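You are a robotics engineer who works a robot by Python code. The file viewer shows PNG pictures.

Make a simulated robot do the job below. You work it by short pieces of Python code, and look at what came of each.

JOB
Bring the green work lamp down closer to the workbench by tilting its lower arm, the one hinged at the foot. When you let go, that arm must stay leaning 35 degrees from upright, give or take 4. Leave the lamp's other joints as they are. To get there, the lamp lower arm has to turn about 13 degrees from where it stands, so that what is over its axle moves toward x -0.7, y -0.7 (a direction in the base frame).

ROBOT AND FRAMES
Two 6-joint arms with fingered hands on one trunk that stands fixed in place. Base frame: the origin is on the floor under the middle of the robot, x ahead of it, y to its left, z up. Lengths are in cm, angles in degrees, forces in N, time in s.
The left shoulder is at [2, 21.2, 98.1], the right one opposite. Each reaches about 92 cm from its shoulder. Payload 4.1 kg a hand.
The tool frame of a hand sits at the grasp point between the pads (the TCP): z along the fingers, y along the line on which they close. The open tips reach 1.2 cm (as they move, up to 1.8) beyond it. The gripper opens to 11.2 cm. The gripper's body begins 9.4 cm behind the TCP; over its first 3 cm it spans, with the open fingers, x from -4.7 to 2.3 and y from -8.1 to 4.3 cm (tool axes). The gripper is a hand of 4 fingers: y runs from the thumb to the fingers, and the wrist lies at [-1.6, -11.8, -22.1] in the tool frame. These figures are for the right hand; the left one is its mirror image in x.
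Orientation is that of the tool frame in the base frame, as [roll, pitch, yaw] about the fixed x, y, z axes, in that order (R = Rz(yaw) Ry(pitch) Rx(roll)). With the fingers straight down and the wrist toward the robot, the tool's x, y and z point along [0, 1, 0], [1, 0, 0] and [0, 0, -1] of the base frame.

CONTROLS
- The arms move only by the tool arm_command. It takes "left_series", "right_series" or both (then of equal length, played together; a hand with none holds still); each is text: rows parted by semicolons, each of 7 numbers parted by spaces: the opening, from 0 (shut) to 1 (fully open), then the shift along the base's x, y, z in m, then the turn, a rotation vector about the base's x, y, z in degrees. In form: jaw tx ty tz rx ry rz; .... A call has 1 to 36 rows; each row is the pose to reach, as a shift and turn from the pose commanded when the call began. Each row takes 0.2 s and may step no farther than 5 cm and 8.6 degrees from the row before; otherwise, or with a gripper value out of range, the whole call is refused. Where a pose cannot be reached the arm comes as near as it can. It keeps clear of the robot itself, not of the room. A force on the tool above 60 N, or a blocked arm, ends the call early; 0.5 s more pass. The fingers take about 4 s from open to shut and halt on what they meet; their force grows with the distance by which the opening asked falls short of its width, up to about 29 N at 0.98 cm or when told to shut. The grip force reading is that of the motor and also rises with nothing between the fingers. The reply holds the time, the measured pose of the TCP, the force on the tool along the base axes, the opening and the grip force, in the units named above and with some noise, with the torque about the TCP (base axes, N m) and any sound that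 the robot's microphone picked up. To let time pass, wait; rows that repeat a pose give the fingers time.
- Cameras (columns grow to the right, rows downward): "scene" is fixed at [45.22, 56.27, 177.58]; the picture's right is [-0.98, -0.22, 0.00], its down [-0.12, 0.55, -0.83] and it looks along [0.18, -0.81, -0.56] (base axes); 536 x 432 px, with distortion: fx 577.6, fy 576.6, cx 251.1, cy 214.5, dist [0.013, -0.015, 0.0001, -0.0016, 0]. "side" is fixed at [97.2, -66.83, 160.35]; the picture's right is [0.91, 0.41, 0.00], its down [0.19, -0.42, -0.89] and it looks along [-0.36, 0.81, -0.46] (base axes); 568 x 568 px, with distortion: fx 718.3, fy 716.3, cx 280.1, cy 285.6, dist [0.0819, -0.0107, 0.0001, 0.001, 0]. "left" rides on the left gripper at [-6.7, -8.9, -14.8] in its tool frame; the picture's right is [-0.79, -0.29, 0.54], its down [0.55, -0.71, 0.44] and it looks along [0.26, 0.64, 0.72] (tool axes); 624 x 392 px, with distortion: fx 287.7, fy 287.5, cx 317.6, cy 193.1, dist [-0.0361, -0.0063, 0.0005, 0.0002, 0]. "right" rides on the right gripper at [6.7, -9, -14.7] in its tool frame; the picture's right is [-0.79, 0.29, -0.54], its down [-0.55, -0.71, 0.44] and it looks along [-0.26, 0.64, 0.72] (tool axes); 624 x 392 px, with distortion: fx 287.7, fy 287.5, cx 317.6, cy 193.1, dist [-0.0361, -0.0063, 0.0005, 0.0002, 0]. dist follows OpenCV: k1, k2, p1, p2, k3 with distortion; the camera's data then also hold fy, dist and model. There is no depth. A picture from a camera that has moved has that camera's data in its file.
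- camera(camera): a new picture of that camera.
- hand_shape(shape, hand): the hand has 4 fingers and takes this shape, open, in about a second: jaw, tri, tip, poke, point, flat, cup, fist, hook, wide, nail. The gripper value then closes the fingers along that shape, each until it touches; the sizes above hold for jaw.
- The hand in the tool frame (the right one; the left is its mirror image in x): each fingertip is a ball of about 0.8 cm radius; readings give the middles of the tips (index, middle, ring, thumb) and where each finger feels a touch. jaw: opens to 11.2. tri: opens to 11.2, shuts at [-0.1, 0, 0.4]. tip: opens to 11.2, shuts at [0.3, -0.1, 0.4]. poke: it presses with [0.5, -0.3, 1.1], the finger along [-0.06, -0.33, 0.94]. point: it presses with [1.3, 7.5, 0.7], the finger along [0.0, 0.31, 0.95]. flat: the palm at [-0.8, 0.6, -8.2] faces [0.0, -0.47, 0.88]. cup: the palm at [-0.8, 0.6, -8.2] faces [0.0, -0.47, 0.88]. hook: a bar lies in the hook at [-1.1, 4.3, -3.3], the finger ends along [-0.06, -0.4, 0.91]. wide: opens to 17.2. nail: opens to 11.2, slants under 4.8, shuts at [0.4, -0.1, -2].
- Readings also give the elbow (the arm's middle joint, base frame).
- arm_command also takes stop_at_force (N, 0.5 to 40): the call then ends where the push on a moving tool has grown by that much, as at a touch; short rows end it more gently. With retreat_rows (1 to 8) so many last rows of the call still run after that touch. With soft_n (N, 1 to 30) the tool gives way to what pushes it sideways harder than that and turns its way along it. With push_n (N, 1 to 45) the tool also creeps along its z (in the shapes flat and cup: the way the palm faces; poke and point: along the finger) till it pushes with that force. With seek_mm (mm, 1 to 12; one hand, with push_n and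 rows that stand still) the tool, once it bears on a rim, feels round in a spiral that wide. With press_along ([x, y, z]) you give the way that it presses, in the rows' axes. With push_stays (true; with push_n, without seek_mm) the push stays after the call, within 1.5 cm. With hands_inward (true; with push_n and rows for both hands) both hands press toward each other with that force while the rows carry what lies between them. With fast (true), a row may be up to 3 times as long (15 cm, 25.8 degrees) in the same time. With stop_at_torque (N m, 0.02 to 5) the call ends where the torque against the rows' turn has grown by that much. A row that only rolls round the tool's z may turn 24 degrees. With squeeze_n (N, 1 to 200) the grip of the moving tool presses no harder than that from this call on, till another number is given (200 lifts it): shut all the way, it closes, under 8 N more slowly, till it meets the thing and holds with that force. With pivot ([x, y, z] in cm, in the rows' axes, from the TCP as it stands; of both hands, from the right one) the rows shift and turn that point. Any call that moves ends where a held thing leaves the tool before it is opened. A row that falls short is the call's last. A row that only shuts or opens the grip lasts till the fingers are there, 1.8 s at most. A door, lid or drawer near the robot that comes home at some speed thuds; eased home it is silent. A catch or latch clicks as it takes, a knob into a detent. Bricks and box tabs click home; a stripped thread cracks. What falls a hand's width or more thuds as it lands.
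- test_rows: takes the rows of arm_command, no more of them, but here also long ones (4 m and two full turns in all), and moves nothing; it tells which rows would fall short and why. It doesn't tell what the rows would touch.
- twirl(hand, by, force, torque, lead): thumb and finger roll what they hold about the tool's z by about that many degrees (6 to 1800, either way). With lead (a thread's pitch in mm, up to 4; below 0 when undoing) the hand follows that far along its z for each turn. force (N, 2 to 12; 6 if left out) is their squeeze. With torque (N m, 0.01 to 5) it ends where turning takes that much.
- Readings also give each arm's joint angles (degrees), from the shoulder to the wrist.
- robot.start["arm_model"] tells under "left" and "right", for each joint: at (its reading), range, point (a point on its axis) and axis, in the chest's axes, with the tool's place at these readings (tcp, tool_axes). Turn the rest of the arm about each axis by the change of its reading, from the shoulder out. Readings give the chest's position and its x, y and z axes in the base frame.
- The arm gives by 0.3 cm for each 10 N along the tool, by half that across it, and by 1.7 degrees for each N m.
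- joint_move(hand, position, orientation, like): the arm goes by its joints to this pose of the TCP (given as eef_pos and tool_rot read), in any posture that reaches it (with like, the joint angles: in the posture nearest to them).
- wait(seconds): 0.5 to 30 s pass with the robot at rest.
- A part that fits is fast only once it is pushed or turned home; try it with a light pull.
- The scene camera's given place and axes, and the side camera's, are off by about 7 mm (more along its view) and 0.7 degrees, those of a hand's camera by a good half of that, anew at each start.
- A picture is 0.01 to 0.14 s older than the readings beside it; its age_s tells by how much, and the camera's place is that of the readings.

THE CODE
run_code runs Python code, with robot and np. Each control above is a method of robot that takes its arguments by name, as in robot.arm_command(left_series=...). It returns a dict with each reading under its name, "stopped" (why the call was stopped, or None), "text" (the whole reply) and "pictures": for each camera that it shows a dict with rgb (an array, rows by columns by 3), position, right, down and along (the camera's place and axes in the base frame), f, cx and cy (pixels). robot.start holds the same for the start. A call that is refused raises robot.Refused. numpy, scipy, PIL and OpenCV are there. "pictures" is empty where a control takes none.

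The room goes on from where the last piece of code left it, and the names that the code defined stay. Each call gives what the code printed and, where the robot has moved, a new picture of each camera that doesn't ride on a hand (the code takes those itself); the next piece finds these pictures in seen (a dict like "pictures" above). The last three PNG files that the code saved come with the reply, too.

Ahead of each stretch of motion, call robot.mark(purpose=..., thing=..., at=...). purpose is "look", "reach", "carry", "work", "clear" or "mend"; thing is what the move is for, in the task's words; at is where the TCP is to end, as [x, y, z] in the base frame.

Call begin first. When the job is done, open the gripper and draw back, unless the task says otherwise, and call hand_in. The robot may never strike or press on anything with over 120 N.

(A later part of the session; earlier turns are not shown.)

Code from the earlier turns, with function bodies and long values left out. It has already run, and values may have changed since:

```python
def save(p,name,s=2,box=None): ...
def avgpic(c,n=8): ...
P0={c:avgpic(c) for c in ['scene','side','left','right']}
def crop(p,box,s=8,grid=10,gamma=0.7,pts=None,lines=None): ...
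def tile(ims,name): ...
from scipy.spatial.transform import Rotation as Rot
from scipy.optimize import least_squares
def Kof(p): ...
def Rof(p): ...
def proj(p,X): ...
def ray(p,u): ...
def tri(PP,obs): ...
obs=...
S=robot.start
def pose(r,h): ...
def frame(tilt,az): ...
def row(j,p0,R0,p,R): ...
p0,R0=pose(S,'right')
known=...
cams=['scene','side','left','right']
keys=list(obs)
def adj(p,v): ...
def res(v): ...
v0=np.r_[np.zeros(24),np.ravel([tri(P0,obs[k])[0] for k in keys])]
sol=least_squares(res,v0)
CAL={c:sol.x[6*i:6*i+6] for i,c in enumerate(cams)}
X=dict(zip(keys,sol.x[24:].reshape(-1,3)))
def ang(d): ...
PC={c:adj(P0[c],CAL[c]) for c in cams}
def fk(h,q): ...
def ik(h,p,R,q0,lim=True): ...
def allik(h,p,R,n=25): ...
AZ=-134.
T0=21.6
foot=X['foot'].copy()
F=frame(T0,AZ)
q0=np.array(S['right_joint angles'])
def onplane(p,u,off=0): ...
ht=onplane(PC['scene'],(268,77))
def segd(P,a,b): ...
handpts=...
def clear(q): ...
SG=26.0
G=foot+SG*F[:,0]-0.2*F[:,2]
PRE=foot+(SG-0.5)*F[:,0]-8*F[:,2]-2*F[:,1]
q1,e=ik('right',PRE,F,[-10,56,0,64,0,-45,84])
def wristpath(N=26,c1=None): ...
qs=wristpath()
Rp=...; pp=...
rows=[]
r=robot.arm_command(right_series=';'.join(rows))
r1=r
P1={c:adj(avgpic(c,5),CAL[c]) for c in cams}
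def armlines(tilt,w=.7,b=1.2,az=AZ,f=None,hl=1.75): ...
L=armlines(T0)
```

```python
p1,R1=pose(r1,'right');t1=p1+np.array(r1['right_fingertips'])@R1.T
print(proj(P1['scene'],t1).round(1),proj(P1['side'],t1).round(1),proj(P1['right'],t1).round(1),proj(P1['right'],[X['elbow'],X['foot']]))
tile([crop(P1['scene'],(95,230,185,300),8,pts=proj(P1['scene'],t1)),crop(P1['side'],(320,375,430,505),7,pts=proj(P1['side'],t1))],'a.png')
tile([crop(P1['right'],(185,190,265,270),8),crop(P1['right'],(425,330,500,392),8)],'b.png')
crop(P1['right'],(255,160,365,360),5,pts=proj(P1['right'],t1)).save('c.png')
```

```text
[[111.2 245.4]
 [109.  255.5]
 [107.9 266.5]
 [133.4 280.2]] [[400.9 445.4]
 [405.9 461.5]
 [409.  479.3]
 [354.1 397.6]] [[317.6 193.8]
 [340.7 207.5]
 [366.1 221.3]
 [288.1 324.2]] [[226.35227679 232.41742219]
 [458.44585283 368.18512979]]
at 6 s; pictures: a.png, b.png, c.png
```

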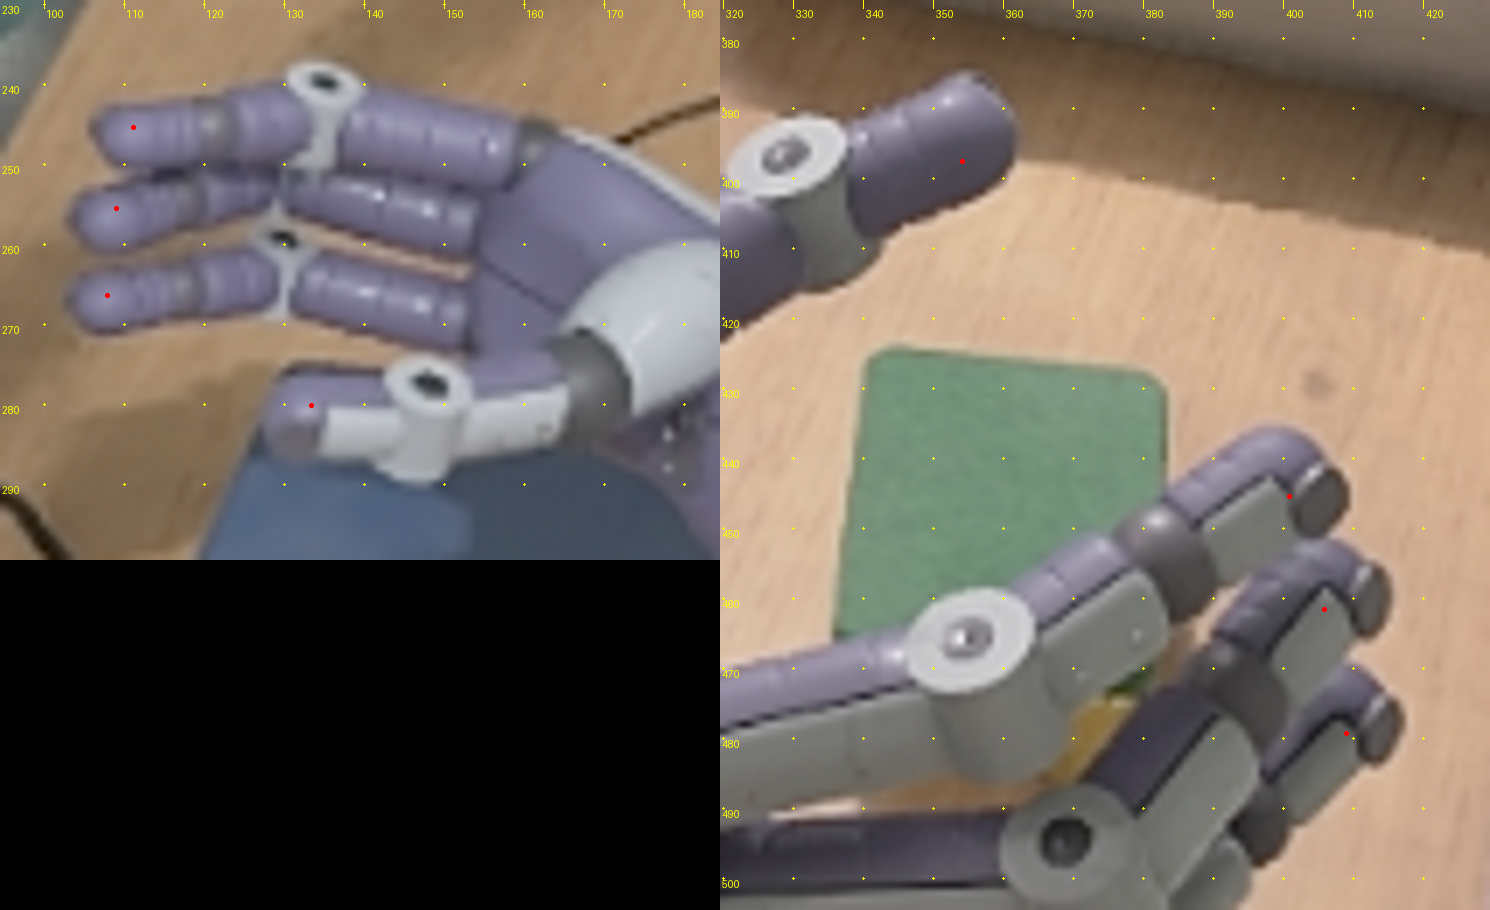

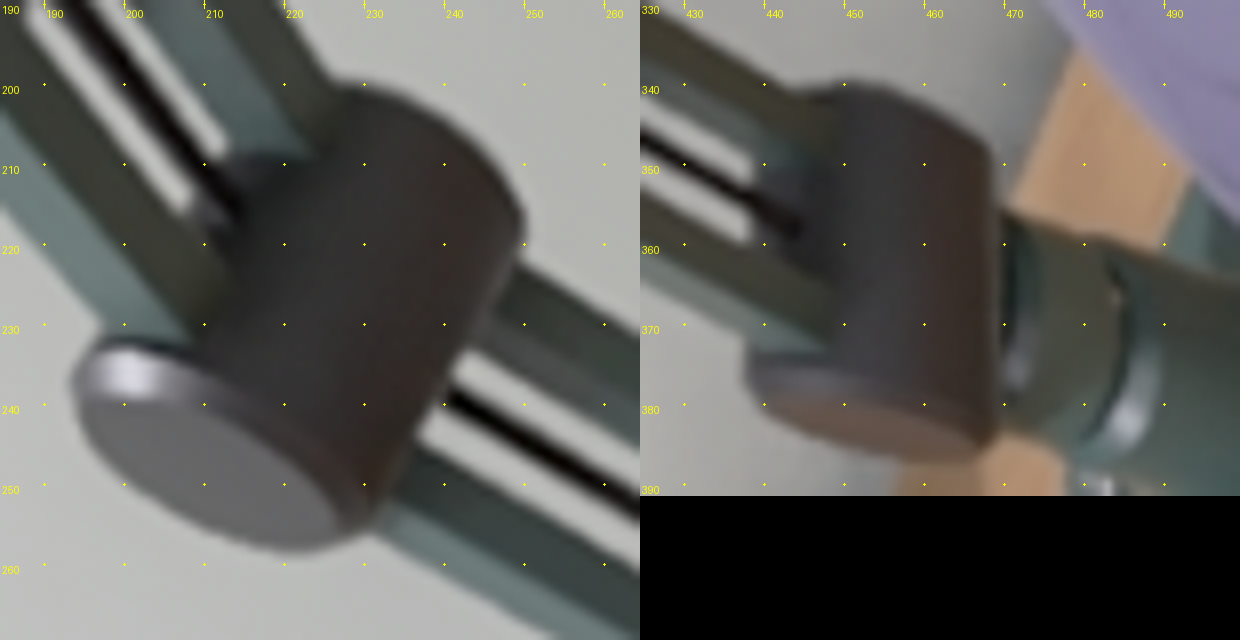

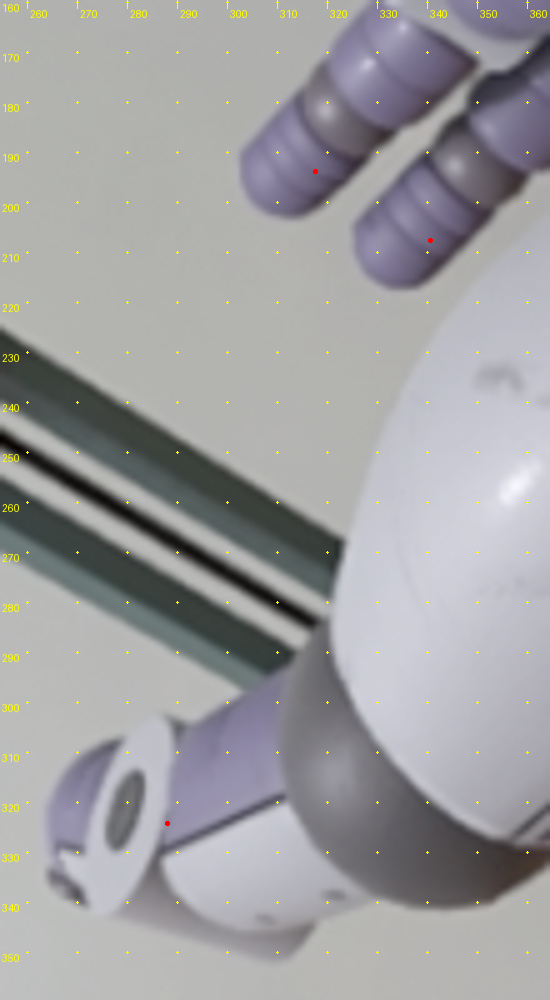

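```python
RAW1=robot.camera(camera='right')['pictures']['right']
obs['elbow']['right1']=(222.7,228.5);obs['foot']['right1']=(454,363)
known+=[('scene',t1[i],u,1.) for i,u in enumerate([(111,246.3),(108.3,256.8),(107.8,267),(133,280.2)])]
known+=[('side',t1[i],u,1.5) for i,u in enumerate([(399.5,443),(405.5,459),(408.5,476.5),(354,393)])]
known+=[('right1',t1[0],(312.3,193.3),1.5),('right1',t1[1],(334.8,207.8),1.5),('right1',t1[3],(277,322),4)]
def res(v):
    PP={c:adj(P0[c],v[6*i:6*i+6]) for i,c in enumerate(cams)};Xs=v[24:].reshape(-1,3);r=[]
    PP['right1']=adj(RAW1,v[18:24])
    for i,c in enumerate(cams):
        s=1 if i<2 else .6
        r+=list(v[6*i:6*i+6]/(s*np.array([.4,.4,.7,.4,.4,.4])))
    for k,x in zip(keys,Xs):
        for c,u in obs[k].items(): r+=list((proj(PP[c],x)[0]-u)/(1 if c=='right1' else .5))
    for c,x,u,s in known: r+=list((proj(PP[c],x)[0]-u)/s)
    D=dict(zip(keys,Xs))
    for grp in [['s1','s2','s3'],['y1','y2','y3','y4'],['p1','p2','p3','p4'],['m1','m2','m3','m4']]:
        z=np.array([D[k][2] for k in grp]);r+=list((z-z.mean())/.05)
    n=np.cross(D['head']-D['foot'],[0,0,1]);n/=np.linalg.norm(n);r.append(n@(D['elbow']-D['foot'])/.05)
    return np.array(r)
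sol=least_squares(res,sol.x);print(sol.cost*2,len(sol.fun)-len(v0));print(sol.x[:24].reshape(4,6).round(2))
CAL={c:sol.x[6*i:6*i+6] for i,c in enumerate(cams)};X=dict(zip(keys,sol.x[24:].reshape(-1,3)))
sd=np.sqrt(np.diag(np.linalg.inv(sol.jac.T@sol.jac)))[24:].reshape(-1,3)
for k,s in list(zip(keys,sd))[:3]:print(k,X[k].round(2),s.round(2))
print(ang(X['elbow']-X['foot']),ang(X['head']-X['elbow']))
PC={c:adj(P0[c],CAL[c]) for c in cams}
pc,Rc=PRE.copy(),F.copy()   # commanded pose
print('meas-cmd',(p1-pc)@F)
foot=X['foot'].copy();_,T0,_=ang(X['elbow']-foot);AZ=ang(X['head']-foot)[2];F=frame(T0,AZ)
for dz in [-.2,0,.2,.4]:
    G=foot+SG*F[:,0]+dz*F[:,2]
    print(dz,G.round(2),ik('right',G,F,[-14,75,0,20,10,-16,71])[0].round(1),robot.test_rows(right_series=';'.join(row(.7,pc,Rc,pc+(G-pc)*t,F) for t in [.3,.6,.8,.9,1]))['text'].split('\n')[0])
```

```text
71.51385747640002 132
[[ 0.01  0.37 -0.84 -0.35  0.02  0.22]
 [-0.14  0.    0.31  0.36  0.07  0.12]
 [-0.22  0.13 -0.35 -0.2   0.2  -0.17]
 [ 0.67 -0.1  -0.47  0.3  -0.09 -0.19]]
foot [95.69 -1.8  95.3 ] [0.09 0.08 0.11]
elbow [ 87.97  -9.72 123.27] [0.07 0.07 0.06]
head [ 70.61 -27.52 136.39] [0.1  0.13 0.09]
[  30.08   21.57 -134.31] [  28.11   62.19 -134.27]
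meas-cmd [-0.082766    0.16210287 -0.07784517]
-0.2 [ 88.89  -8.78 119.41] [-14.3  74.2   0.   17.3   7.5 -15.3  75.2] every row is in reach
0 [ 89.02  -8.65 119.48] [-14.3  76.2   0.   12.    9.8 -12.1  72.8] every row is in reach
0.2 [ 89.15  -8.51 119.56] [-14.4  76.2   0.   11.9  10.4 -12.   72.2] every row is in reach
0.4 [ 89.28  -8.38 119.63] [-14.5  76.2   0.   11.9  11.  -11.9  71.5] right hand would fall short: row 5 (row 5: the arm is stretched; short by 0.4 cm and 0.0 degrees; no clear posture reaches the last pose from here)
at 6 s; pictures: scene, side
```

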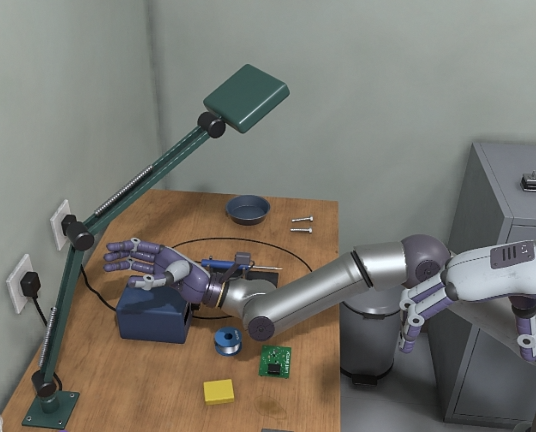

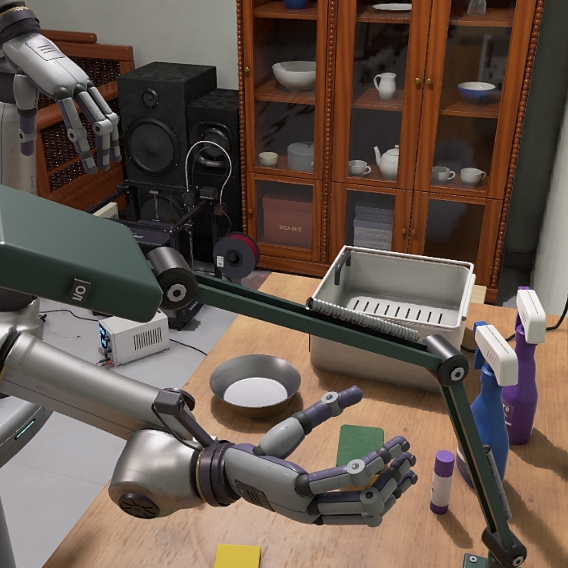

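```python
G=foot+SG*F[:,0]-0.05*F[:,2]-0.05*F[:,1]
dl=(pc-G)@F;rows=[];N=9
for i in range(1,N+1):
    u=i/N;t=np.sin(u*np.pi/2)**1.3;ty=min(1,t/0.7);ty=np.sin(ty*np.pi/2)
    p=G+F@(dl*np.array([1-t,1-ty,1-t]))
    rows.append(row(.7-.2*max(0,(u-.4)/.6),pc,Rc,p,F))
robot.mark(purpose='reach',thing='lamp lower arm',at=G.round(1).tolist())
r=robot.arm_command(right_series=';'.join(rows))
def show(r):
    print(r['stopped']);print('\n'.join(l for l in r['text'].split('\n') if not l.startswith(('left','chest'))))
show(r);pc,Rc=G.copy(),F.copy()
p2,R2=pose(r,'right');print('tcp in lamp frame',(p2-foot)@F,Rot.from_matrix(F.T@R2).as_rotvec(degrees=True))
P2={c:adj(avgpic(c,4),CAL[c]) for c in cams};L=armlines(T0,az=AZ)
crop(P2['right'],(0,0,624,392),2,grid=50,lines=[proj(P2['right'],l) for l in L]).save('a.png')
tile([crop(P2['scene'],(40,210,150,310),6),crop(P2['side'],(370,320,500,470),5)],'b.png')
```

```text
None
clock: 7.9
right_eef_pos: [88.95, -8.57, 119.21]
right_tool_rot: [-0.1, -68.3, -134.1]
right_contact_force: [0.2, 0.0, -0.3]
right_torque: [-0.03, -0.04, -0.02]
right_width: 5.63
right_grip_force: 0.1
right_shape: jaw
right_fingertips: [[0.97, 3.58, 0.4], [-1.03, 3.59, 0.39], [-3.17, 3.55, 0.06], [0.09, -3.71, 0.35]]
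right_joint angles: [-14.4, 74.8, 0.0, 15.9, 8.5, -14.7, 74.3]
right_elbow: [37.94, -14.81, 107.03]
right joints allow a turn about the tool's z of: [10.0, 0.0]
tcp in lamp frame [25.74457217 -0.10278403 -0.0941628 ] [0.06731935 0.12994189 0.06647806]
at 8 s; pictures: scene, side, a.png, b.png
```

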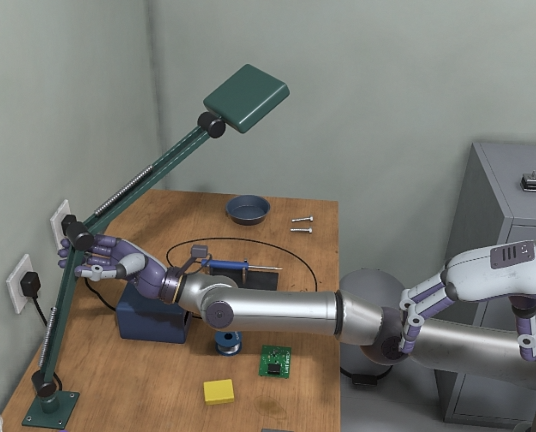

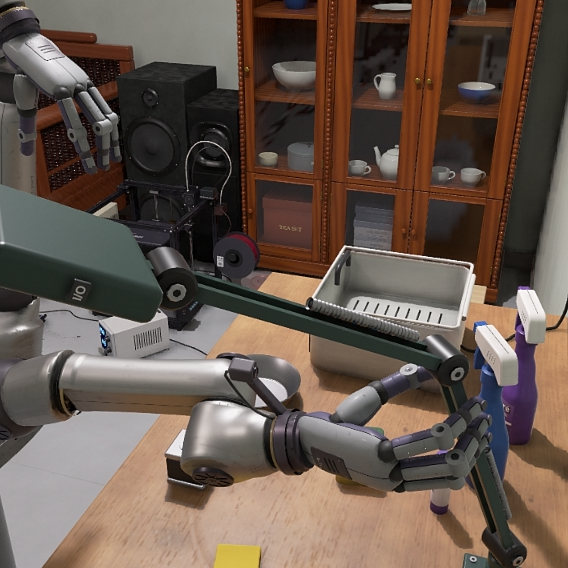

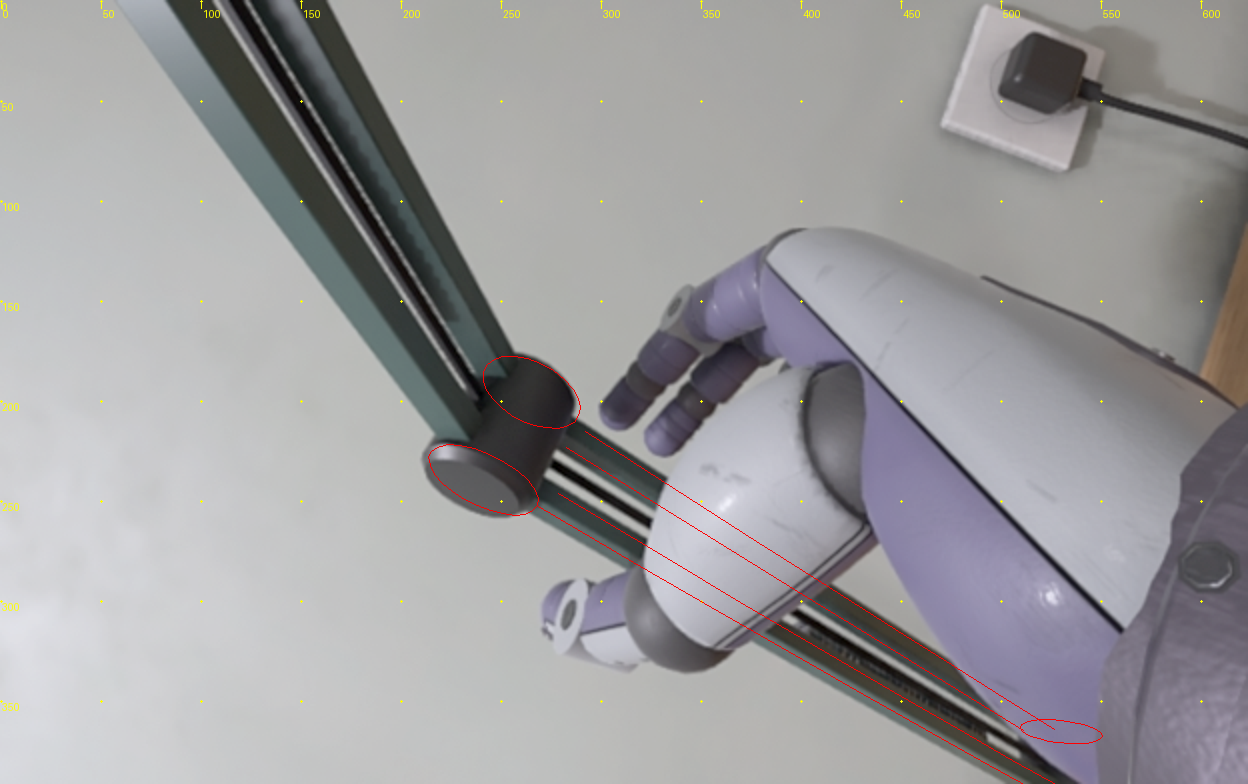

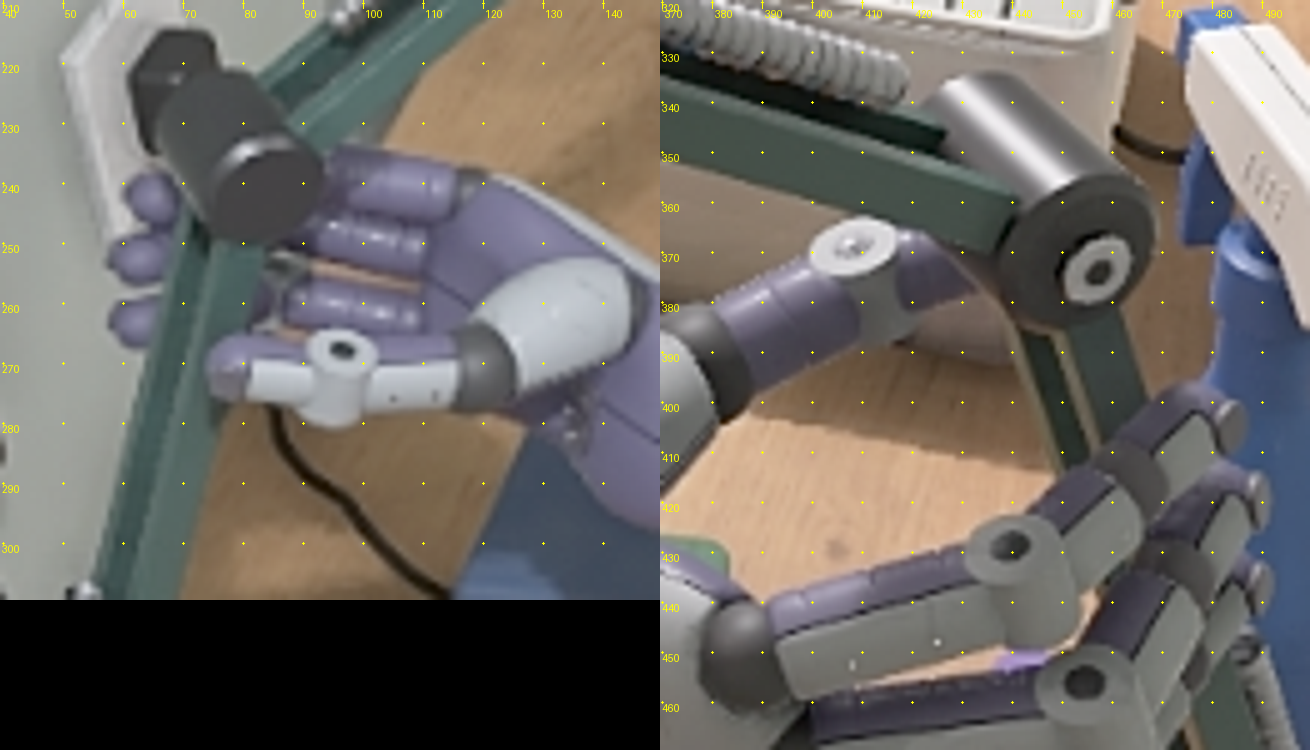

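```python
robot.mark(purpose='reach',thing='lamp lower arm',at=G.round(1).tolist())
r=robot.arm_command(right_series='0 0 0 0 0 0 0',squeeze_n=25);show(r)
p3,R3=pose(r,'right');print('tcp in lamp frame',(p3-foot)@F,Rot.from_matrix(F.T@R3).as_rotvec(degrees=True),np.array(r['right_contact_force'])@F)
P3={c:adj(avgpic(c,4),CAL[c]) for c in cams}
crop(P3['right'],(0,0,624,392),2,grid=50,lines=[proj(P3['right'],l) for l in L]).save('a.png')
tile([crop(P3['scene'],(40,210,150,310),6),crop(P3['side'],(370,320,500,470),5)],'b.png')
```

```text
None
clock: 10.0
right_eef_pos: [88.96, -8.59, 119.22]
right_tool_rot: [0.0, -68.3, -134.3]
right_contact_force: [0.5, -0.3, 0.5]
right_mean force: [0.65, -0.46, 0.21]
right_torque: [-0.07, -0.07, -0.06]
right_width: 2.75
right_grip_force: 25.0
right_shape: jaw
right_fingertips: [[0.78, 1.96, 0.43], [-1.15, 2.11, 0.32], [-2.94, 2.13, 0.04], [0.05, -2.14, 0.34]]
right_touch: [[0.81, 1.61, 0.42], [-1.06, 1.67, 0.4], [-3.04, 1.51, 0.01], [-0.02, -1.59, 0.34]]
right_joint angles: [-14.4, 74.8, 0.0, 15.9, 8.5, -14.8, 74.2]
right_elbow: [37.94, -14.81, 107.03]
right joints allow a turn about the tool's z of: [10.0, 0.0]
tcp in lamp frame [25.75656924 -0.08166135 -0.09730968] [-0.01859103  0.13       -0.00737385] [0.41561017 0.56741787 0.30871533]
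at 10 s; pictures: scene, side, a.png, b.png
```

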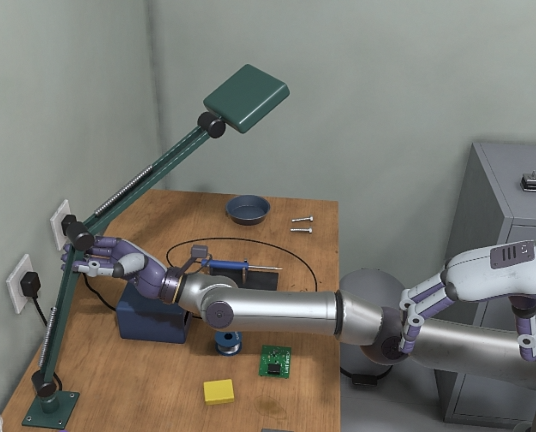

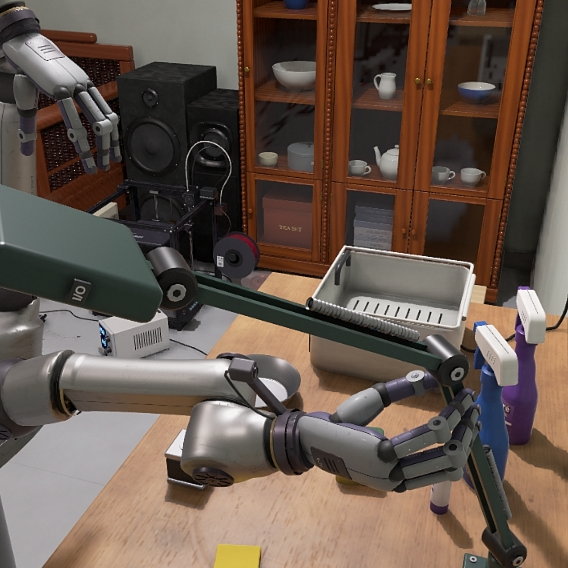

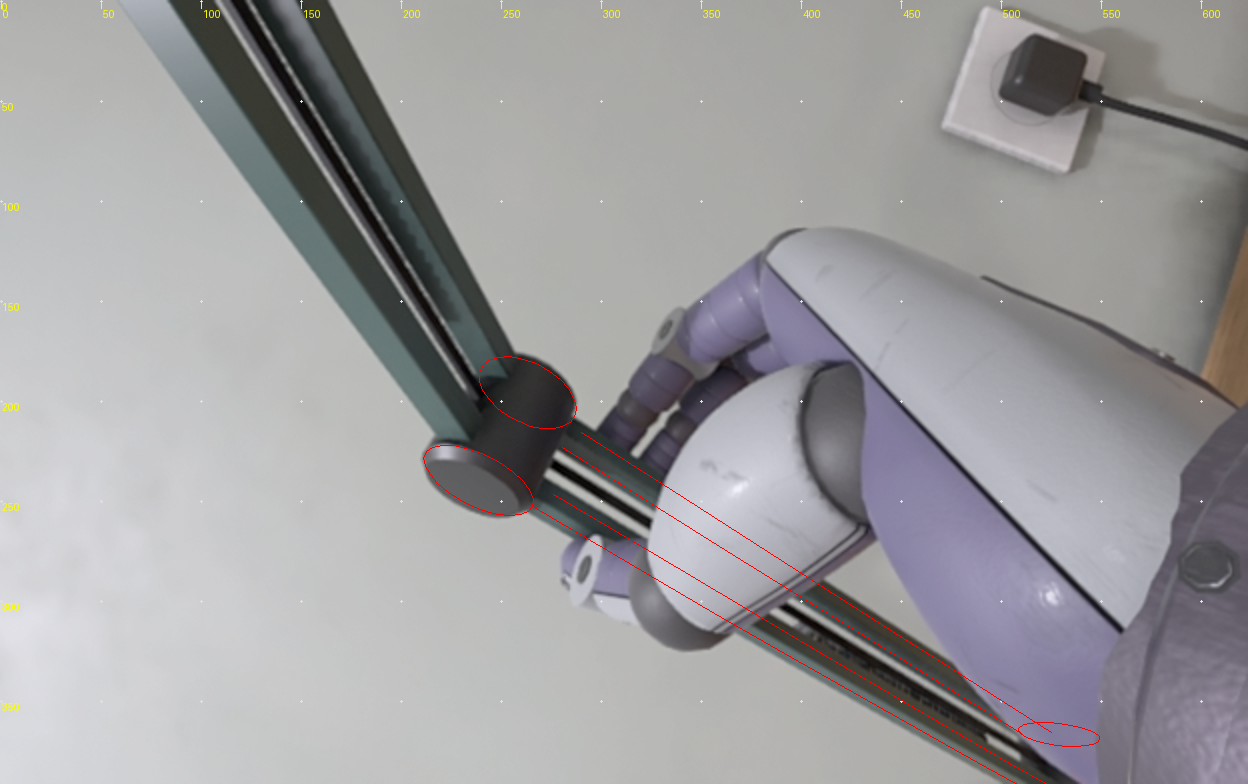

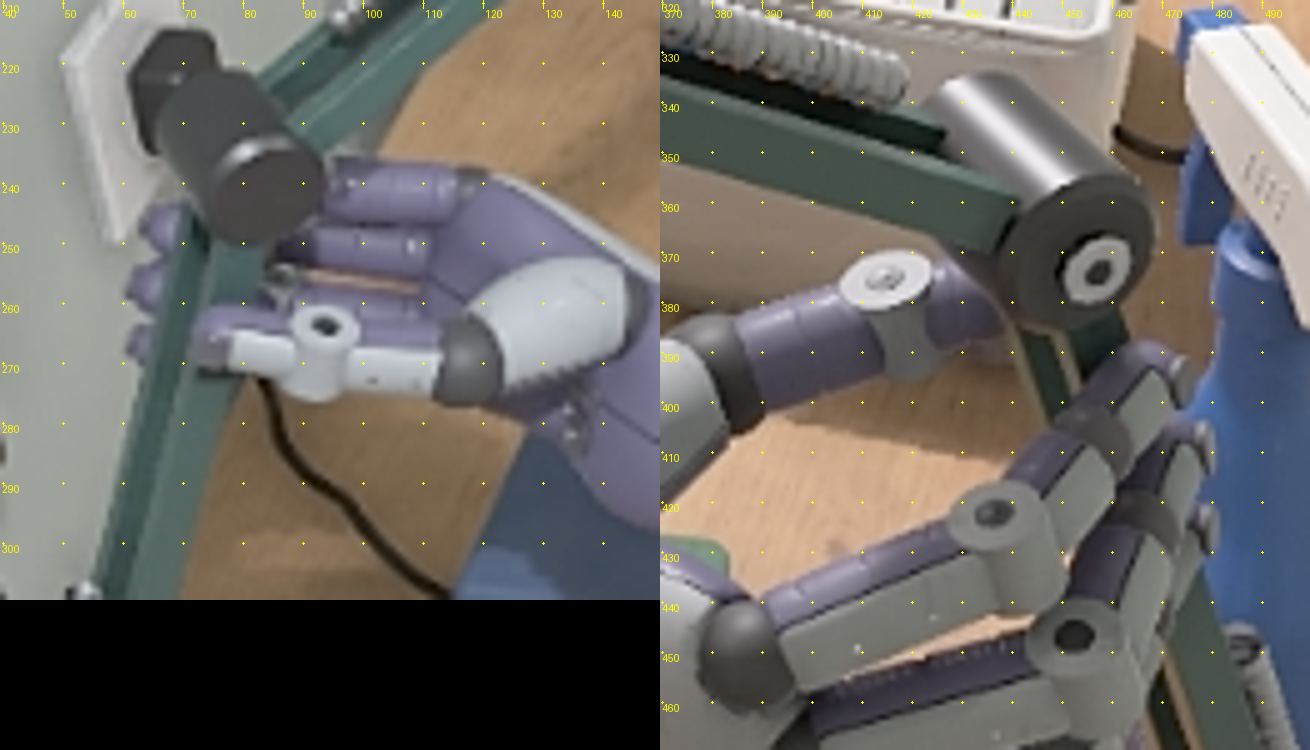

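```python
N=18;rows=[];DT=13.5
for i in range(1,N+1):
    u=i/N;t=.4*u+.6*(3*u*u-2*u**3);Fi=frame(T0+DT*t,AZ);D=Fi@F.T
    p=pc+(D@(p3-foot)-(p3-foot));rows.append(row(0,pc,Rc,p,Fi))
tr=robot.test_rows(right_series=';'.join(rows))['text'];print(tr)
assert tr.startswith('every')
robot.mark(purpose='work',thing='lamp lower arm',at=p.round(1).tolist())
r=robot.arm_command(right_series=';'.join(rows),stop_at_force=28);show(r)
pc,Rc=p.copy(),Fi.copy()
p4,R4=pose(r,'right');print('tcp in lamp frame',(p4-foot)@Fi,Rot.from_matrix(Fi.T@R4).as_rotvec(degrees=True),np.array(r['right_contact_force'])@Fi)
P4={c:adj(avgpic(c,5),CAL[c]) for c in cams};L=armlines(35,az=AZ)
D=frame(35,AZ)@F.T;hp=foot+D@(X['head']-foot)
L+=[[hp+F@[1.7*np.cos(a),y,1.7*np.sin(a)] for a in np.linspace(0,2*np.pi,25)] for y in [1.75,-1.75]]
crop(P4['right'],(0,0,624,392),2,grid=50,lines=[proj(P4['right'],l) for l in L[:8]]).save('a.png')
crop(P4['scene'],(10,130,350,432),4,grid=50,lines=[proj(P4['scene'],l) for l in L]).save('b.png')
crop(P4['side'],(0,280,568,568),3,grid=50,lines=[proj(P4['side'],l) for l in L]).save('c.png')
```

```text
every row is in reach
right fingertips at the last pose, as now bent (base frame): [[86.6, -13.9, 117.4], [87.4, -13.2, 115.8], [88.0, -12.7, 114.1], [83.9, -10.7, 116.7]]
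None
clock: 13.9
right_eef_pos: [85.34, -12.17, 116.58]
right_tool_rot: [0.2, -55.0, -134.5]
right_contact_force: [3.2, 2.7, 1.7]
right_torque: [-0.05, -0.04, -0.1]
right_width: 2.65
right_grip_force: 25.5
right_shape: jaw
right_fingertips: [[0.78, 1.96, 0.43], [-1.15, 2.11, 0.32], [-2.94, 2.13, 0.04], [0.05, -2.14, 0.34]]
right_touch: [[0.84, 1.52, 0.45], [-1.12, 1.62, 0.43], [-3.04, 1.62, 0.06], [-0.01, -1.71, 0.33]]
right_joint angles: [-11.2, 67.5, 0.0, 47.6, -2.0, -49.6, 92.7]
right_elbow: [37.09, -18.44, 110.42]
right joints allow a turn about the tool's z of: [50.0, -20.0]
tcp in lamp frame [25.83175215 -0.17391922  0.23499727] [ 0.01986355 -0.07022021 -0.12617447] [-1.00298603  0.40595011  4.38739371]
at 14 s; pictures: scene, side, a.png, b.png, c.png
```

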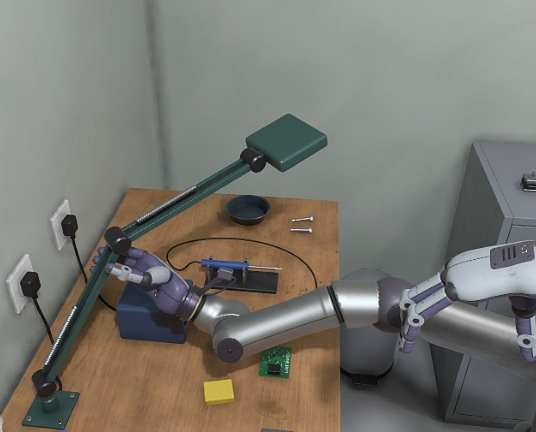

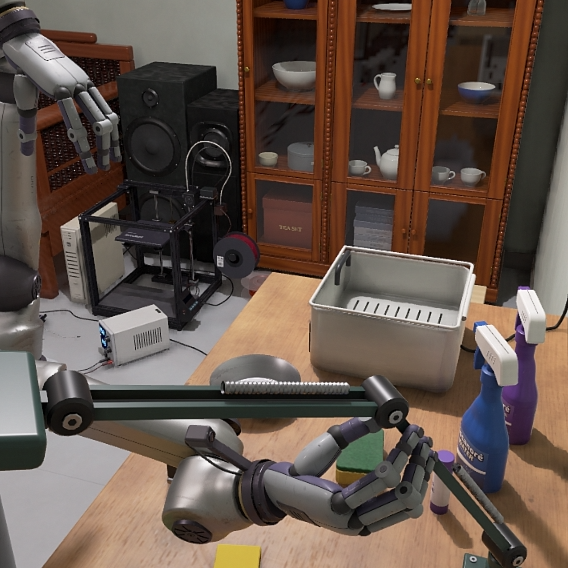

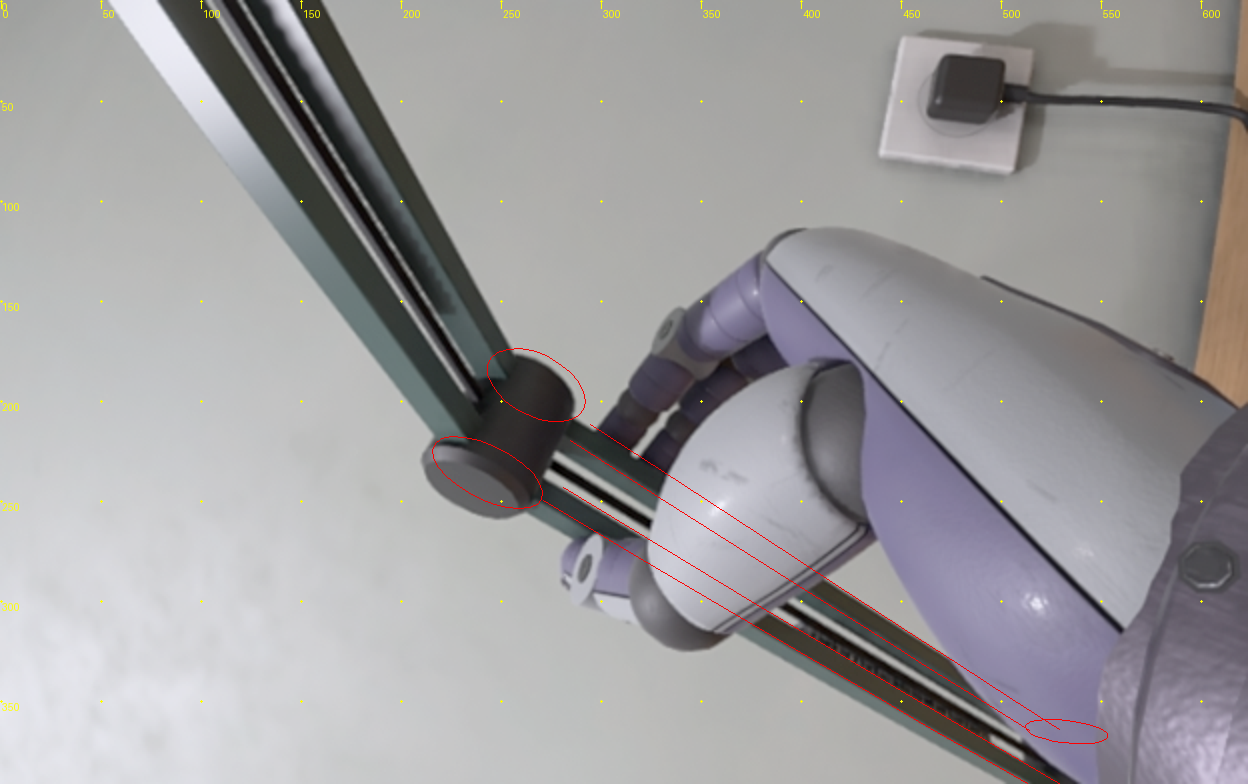

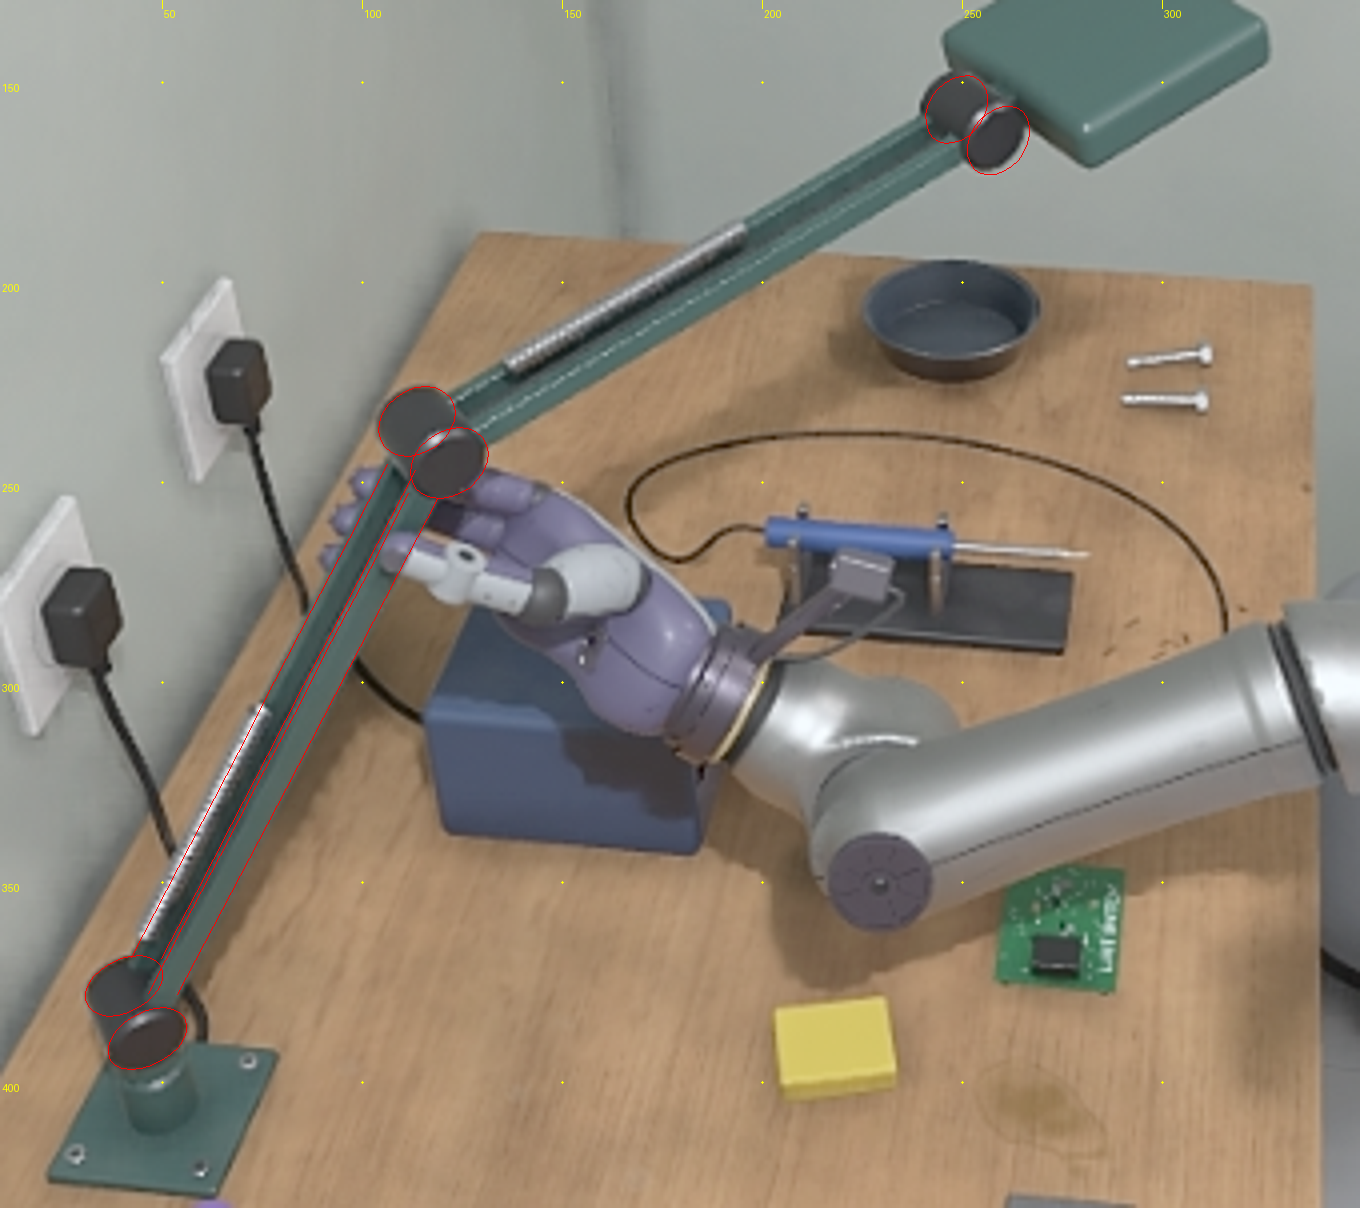

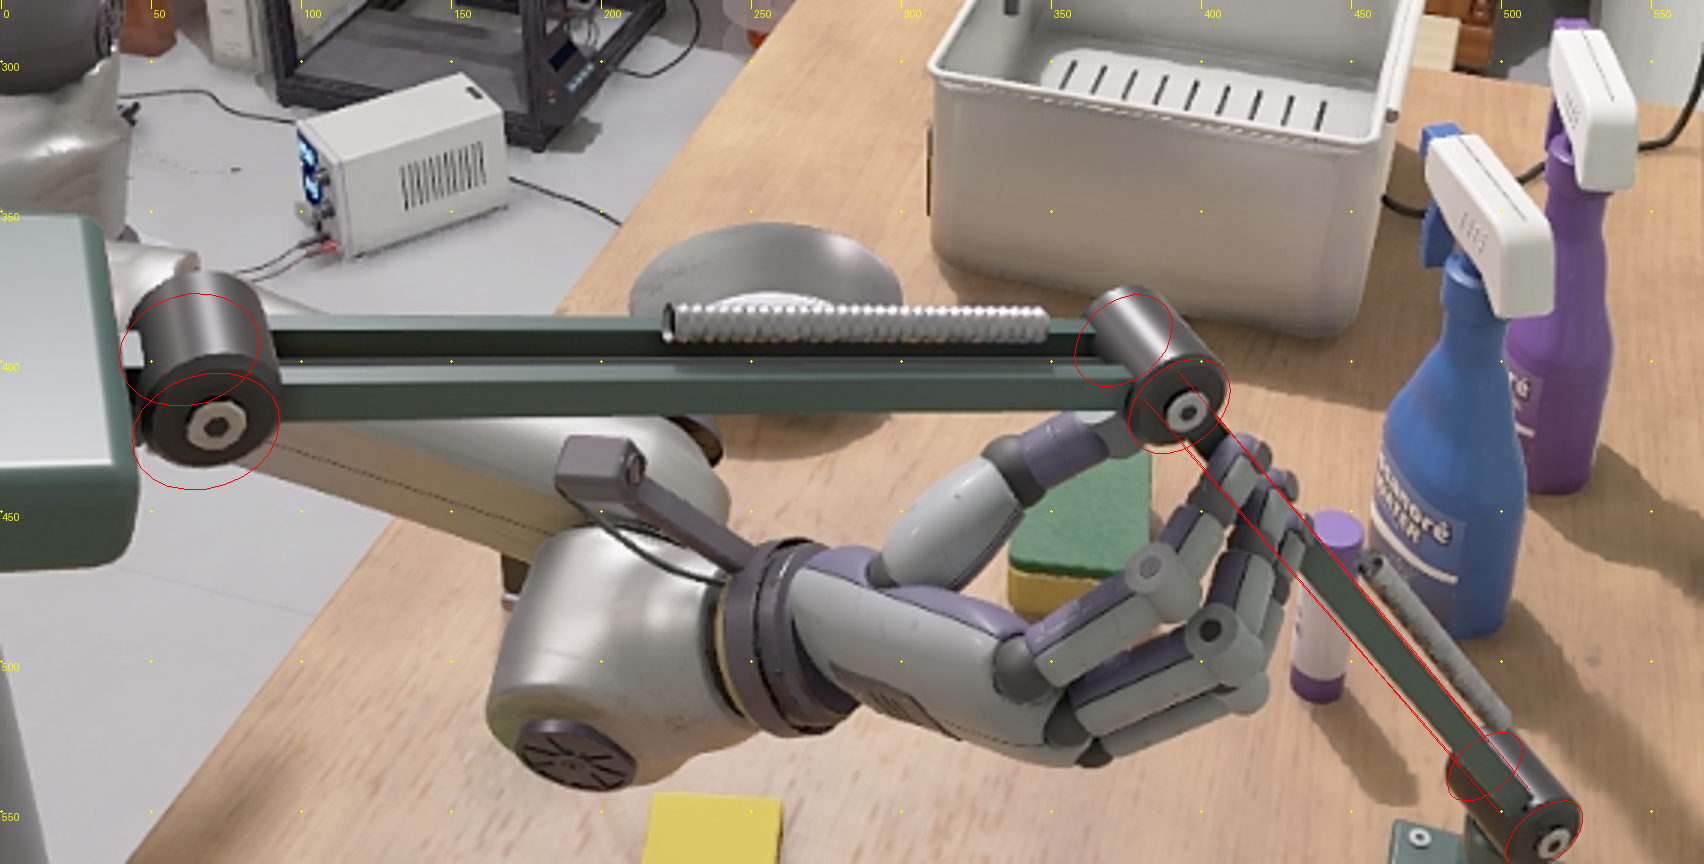

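```python
D=frame(34.4,AZ)@F.T;mv=lambda x:foot+D@(x-foot)
E2,H2,HT2=mv(X['elbow']),mv(X['head']),mv(ht)
END=np.array([64.,-16.5,114.5]);c1=pc-6*Rc[:,2];c2=END+np.array([10,0,-.5])
rows=[row(j,pc,Rc,pc,Rc) for j in [.55]]
q=np.array(r['right_joint angles']);N=14;ok=True
for i in range(1,N+1):
    u=i/N;t=.3*u+.7*(3*u*u-2*u**3)
    p=(1-t)**3*pc+3*(1-t)**2*t*c1+3*(1-t)*t*t*c2+t**3*END;Fi=frame(35.07-20*t,AZ);j=min(1,.55+.05*i)
    rows.append(row(j,pc,Rc,p,Fi))
    q,e=ik('right',p,Fi,q);w=j*5.6+.8
    hp_=np.array([[1.1,w,.4,.9],[-3.3,w,0,.9],[0,-w,.3,.9],[1.3,w+1.2,-4,1.2],[0,-w,-3,1.2],[-1,2,-9,4],[6.7,-9,-14.7,3],[-1.6,-11.8,-22.1,6]])
    Pn=p+hp_[:,:3]@Fi.T;rr=hp_[:,3]
    cl=[(segd(Pn,foot,E2)-rr-1.6).min(),(segd(Pn,E2,H2)-rr-2).min(),(segd(Pn,H2,HT2)-rr-6).min(),(Pn[:,2]-rr).min()]
    print(p.round(1),q.round(0),round(e,2),np.round(cl,1));ok&=min(cl[:3])>1 and cl[3]>95
tr=robot.test_rows(right_series=';'.join(rows))['text'];print(tr,ok)
if ok and tr.startswith('every'):
    robot.mark(purpose='clear',thing='lamp lower arm',at=END.tolist())
    r=robot.arm_command(right_series=rows[0]);show(r)
    if r['right_width']>5.5:
        r=robot.arm_command(right_series=';'.join(rows[1:]));show(r)
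```

```text
[ 84.9 -12.8 116.3] [-11.  66.   0.  51.  -2. -51.  93.] 0.0 [ 1.6  2.2 12.  96.4]
[ 84.3 -13.3 115.8] [-10.  64.   0.  55.  -3. -53.  93.] 0.0 [ 2.   2.5 11.7 96.3]
[ 83.4 -13.8 115.3] [-10.  62.   0.  61.  -4. -55.  92.] 0.0 [ 2.5  2.8 11.3 96.2]
[ 82.3 -14.4 114.9] [ -9.  59.   0.  67.  -4. -57.  92.] 0.0 [ 3.1  3.2 10.8 96.2]
[ 80.8 -14.9 114.5] [ -9.  55.   0.  74.  -4. -59.  91.] 0.0 [ 3.8  3.5 10.4 96.4]
[ 79.1 -15.4 114.2] [ -9.  52.   0.  81.  -4. -61.  89.] 0.0 [ 4.6  3.7 10.2 96.7]
[ 77.1 -15.8 114.1] [ -8.  48.   0.  87.  -4. -62.  88.] 0.0 [ 5.6  3.8 10.1 97.2]
[ 74.9 -16.1 114. ] [ -8.  45.   0.  94.  -4. -64.  87.] 0.0 [ 6.8  4.  10.3 97.9]
[ 72.6 -16.3 114.1] [ -9.  41.   0. 100.  -4. -65.  85.] 0.0 [ 8.2  4.3 10.5 98.5]
[ 70.4 -16.4 114.2] [ -9.  37.   0. 106.  -3. -66.  84.] 0.0 [ 9.7  4.8  9.8 99.3]
[ 68.3 -16.5 114.3] [-10.  34.   0. 111.  -2. -66.  82.] 0.0 [11.3  5.4  9.4 99.9]
[ 66.4 -16.5 114.4] [-10.  31.   0. 116.  -2. -67.  81.] 0.0 [ 12.8   6.2   8.8 100.5]
[ 64.9 -16.5 114.5] [-11.  29.   0. 119.  -1. -67.  80.] 0.0 [ 14.    6.9   8.4 100.9]
[ 64.  -16.5 114.5] [-11.  28.   0. 121.  -0. -67.  79.] 0.0 [ 14.8   7.4   8.2 101.2]
every row is in reach
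right fingertips at the last pose, as now bent (base frame): [[65.6, -17.7, 115.3], [66.0, -17.5, 113.5], [66.1, -17.4, 111.6], [62.6, -14.7, 114.5]] True
None
clock: 15.9
right_eef_pos: [85.34, -12.17, 116.58]
right_tool_rot: [0.0, -54.9, -134.2]
right_contact_force: [0.7, 0.2, 0.7]
right_mean force: [0.19, -0.13, -0.15]
right_torque: [0.0, -0.03, -0.04]
right_width: 6.0
right_grip_force: 0.1
right_shape: jaw
right_fingertips: [[1.01, 3.81, 0.37], [-1.1, 3.81, 0.4], [-3.21, 3.9, -0.04], [-0.05, -4.0, 0.34]]
right_joint angles: [-11.3, 67.5, 0.0, 47.6, -1.9, -49.5, 92.8]
right_elbow: [37.09, -18.44, 110.42]
right joints allow a turn about the tool's z of: [50.0, -20.0]
None
clock: 19.2
right_eef_pos: [64.16, -16.55, 114.45]
right_tool_rot: [0.6, -74.7, -134.6]
right_contact_force: [0.1, 0.3, -0.1]
right_torque: [0.04, 0.0, 0.03]
right_width: 11.2
right_grip_force: 0.0
right_shape: jaw
right_fingertips: [[1.18, 6.28, 0.34], [-1.13, 6.42, 0.4], [-3.36, 6.4, 0.07], [0.0, -6.42, 0.15]]
right_joint angles: [-10.6, 28.2, 0.0, 120.4, -1.2, -67.4, 79.7]
right_elbow: [22.45, -28.25, 128.78]
right joints allow a turn about the tool's z of: [50.0, -280.0]
at 19 s; pictures: scene, side
```

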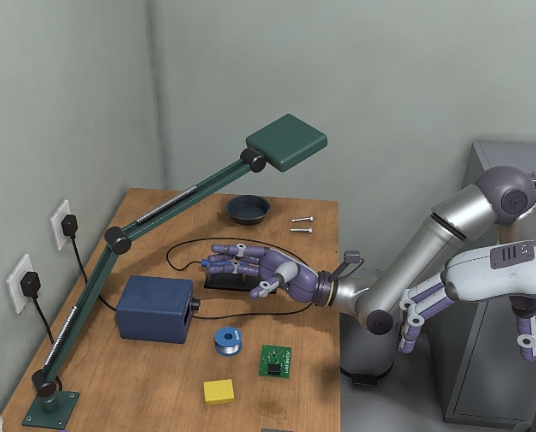

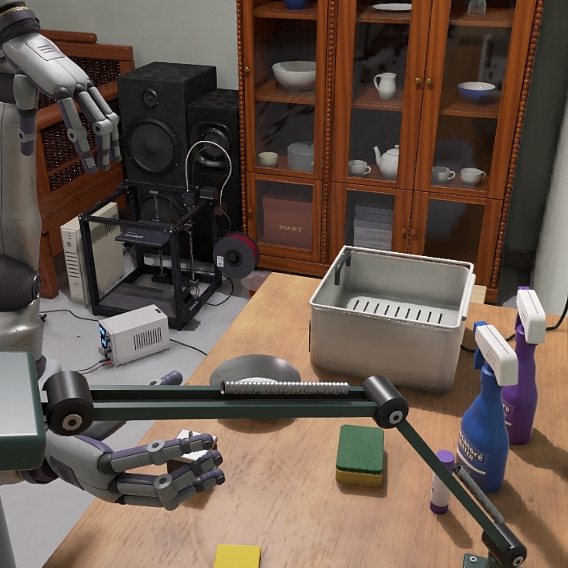

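```python
P5={c:adj(avgpic(c,6),CAL[c]) for c in ['scene','side']}
L=armlines(34.4,az=AZ,b=1.35)+[[H2+F@[1.7*np.cos(a),y,1.7*np.sin(a)] for a in np.linspace(0,2*np.pi,25)] for y in [1.75,-1.75]]
hc=[mv(onplane(PC['scene'],u,o)) for u,o in [((285,83.5),-4.5),((239,122.5),-4.5),((247,63.5),4.5),((202.7,101),4.5)]]
tile([crop(P5['scene'],(95,215,145,265),8,lines=[proj(P5['scene'],l) for l in L]),crop(P5['scene'],(230,105,335,185),8,pts=proj(P5['scene'],hc),lines=[proj(P5['scene'],l) for l in L])],'a.png')
tile([crop(P5['side'],(350,365,425,440),8),crop(P5['side'],(30,360,110,445),8)],'b.png')
e,_=tri(P5,dict(scene=(117.3,240.3),side=(385.5,401.5)));h,_2=tri(P5,dict(scene=(253,159.7),side=(68.5,402.5)))
print(_,_2,ang(e-foot),ang(h-e))
```

```text
{'scene': array([-0.5, -0. ]), 'side': array([-0.9,  0.1])} {'scene': array([ 0.1, -0.1]), 'side': array([0.4, 0.1])} [  29.98   34.55 -134.71] [  28.15   74.89 -134.42]
at 19 s; pictures: a.png, b.png
```

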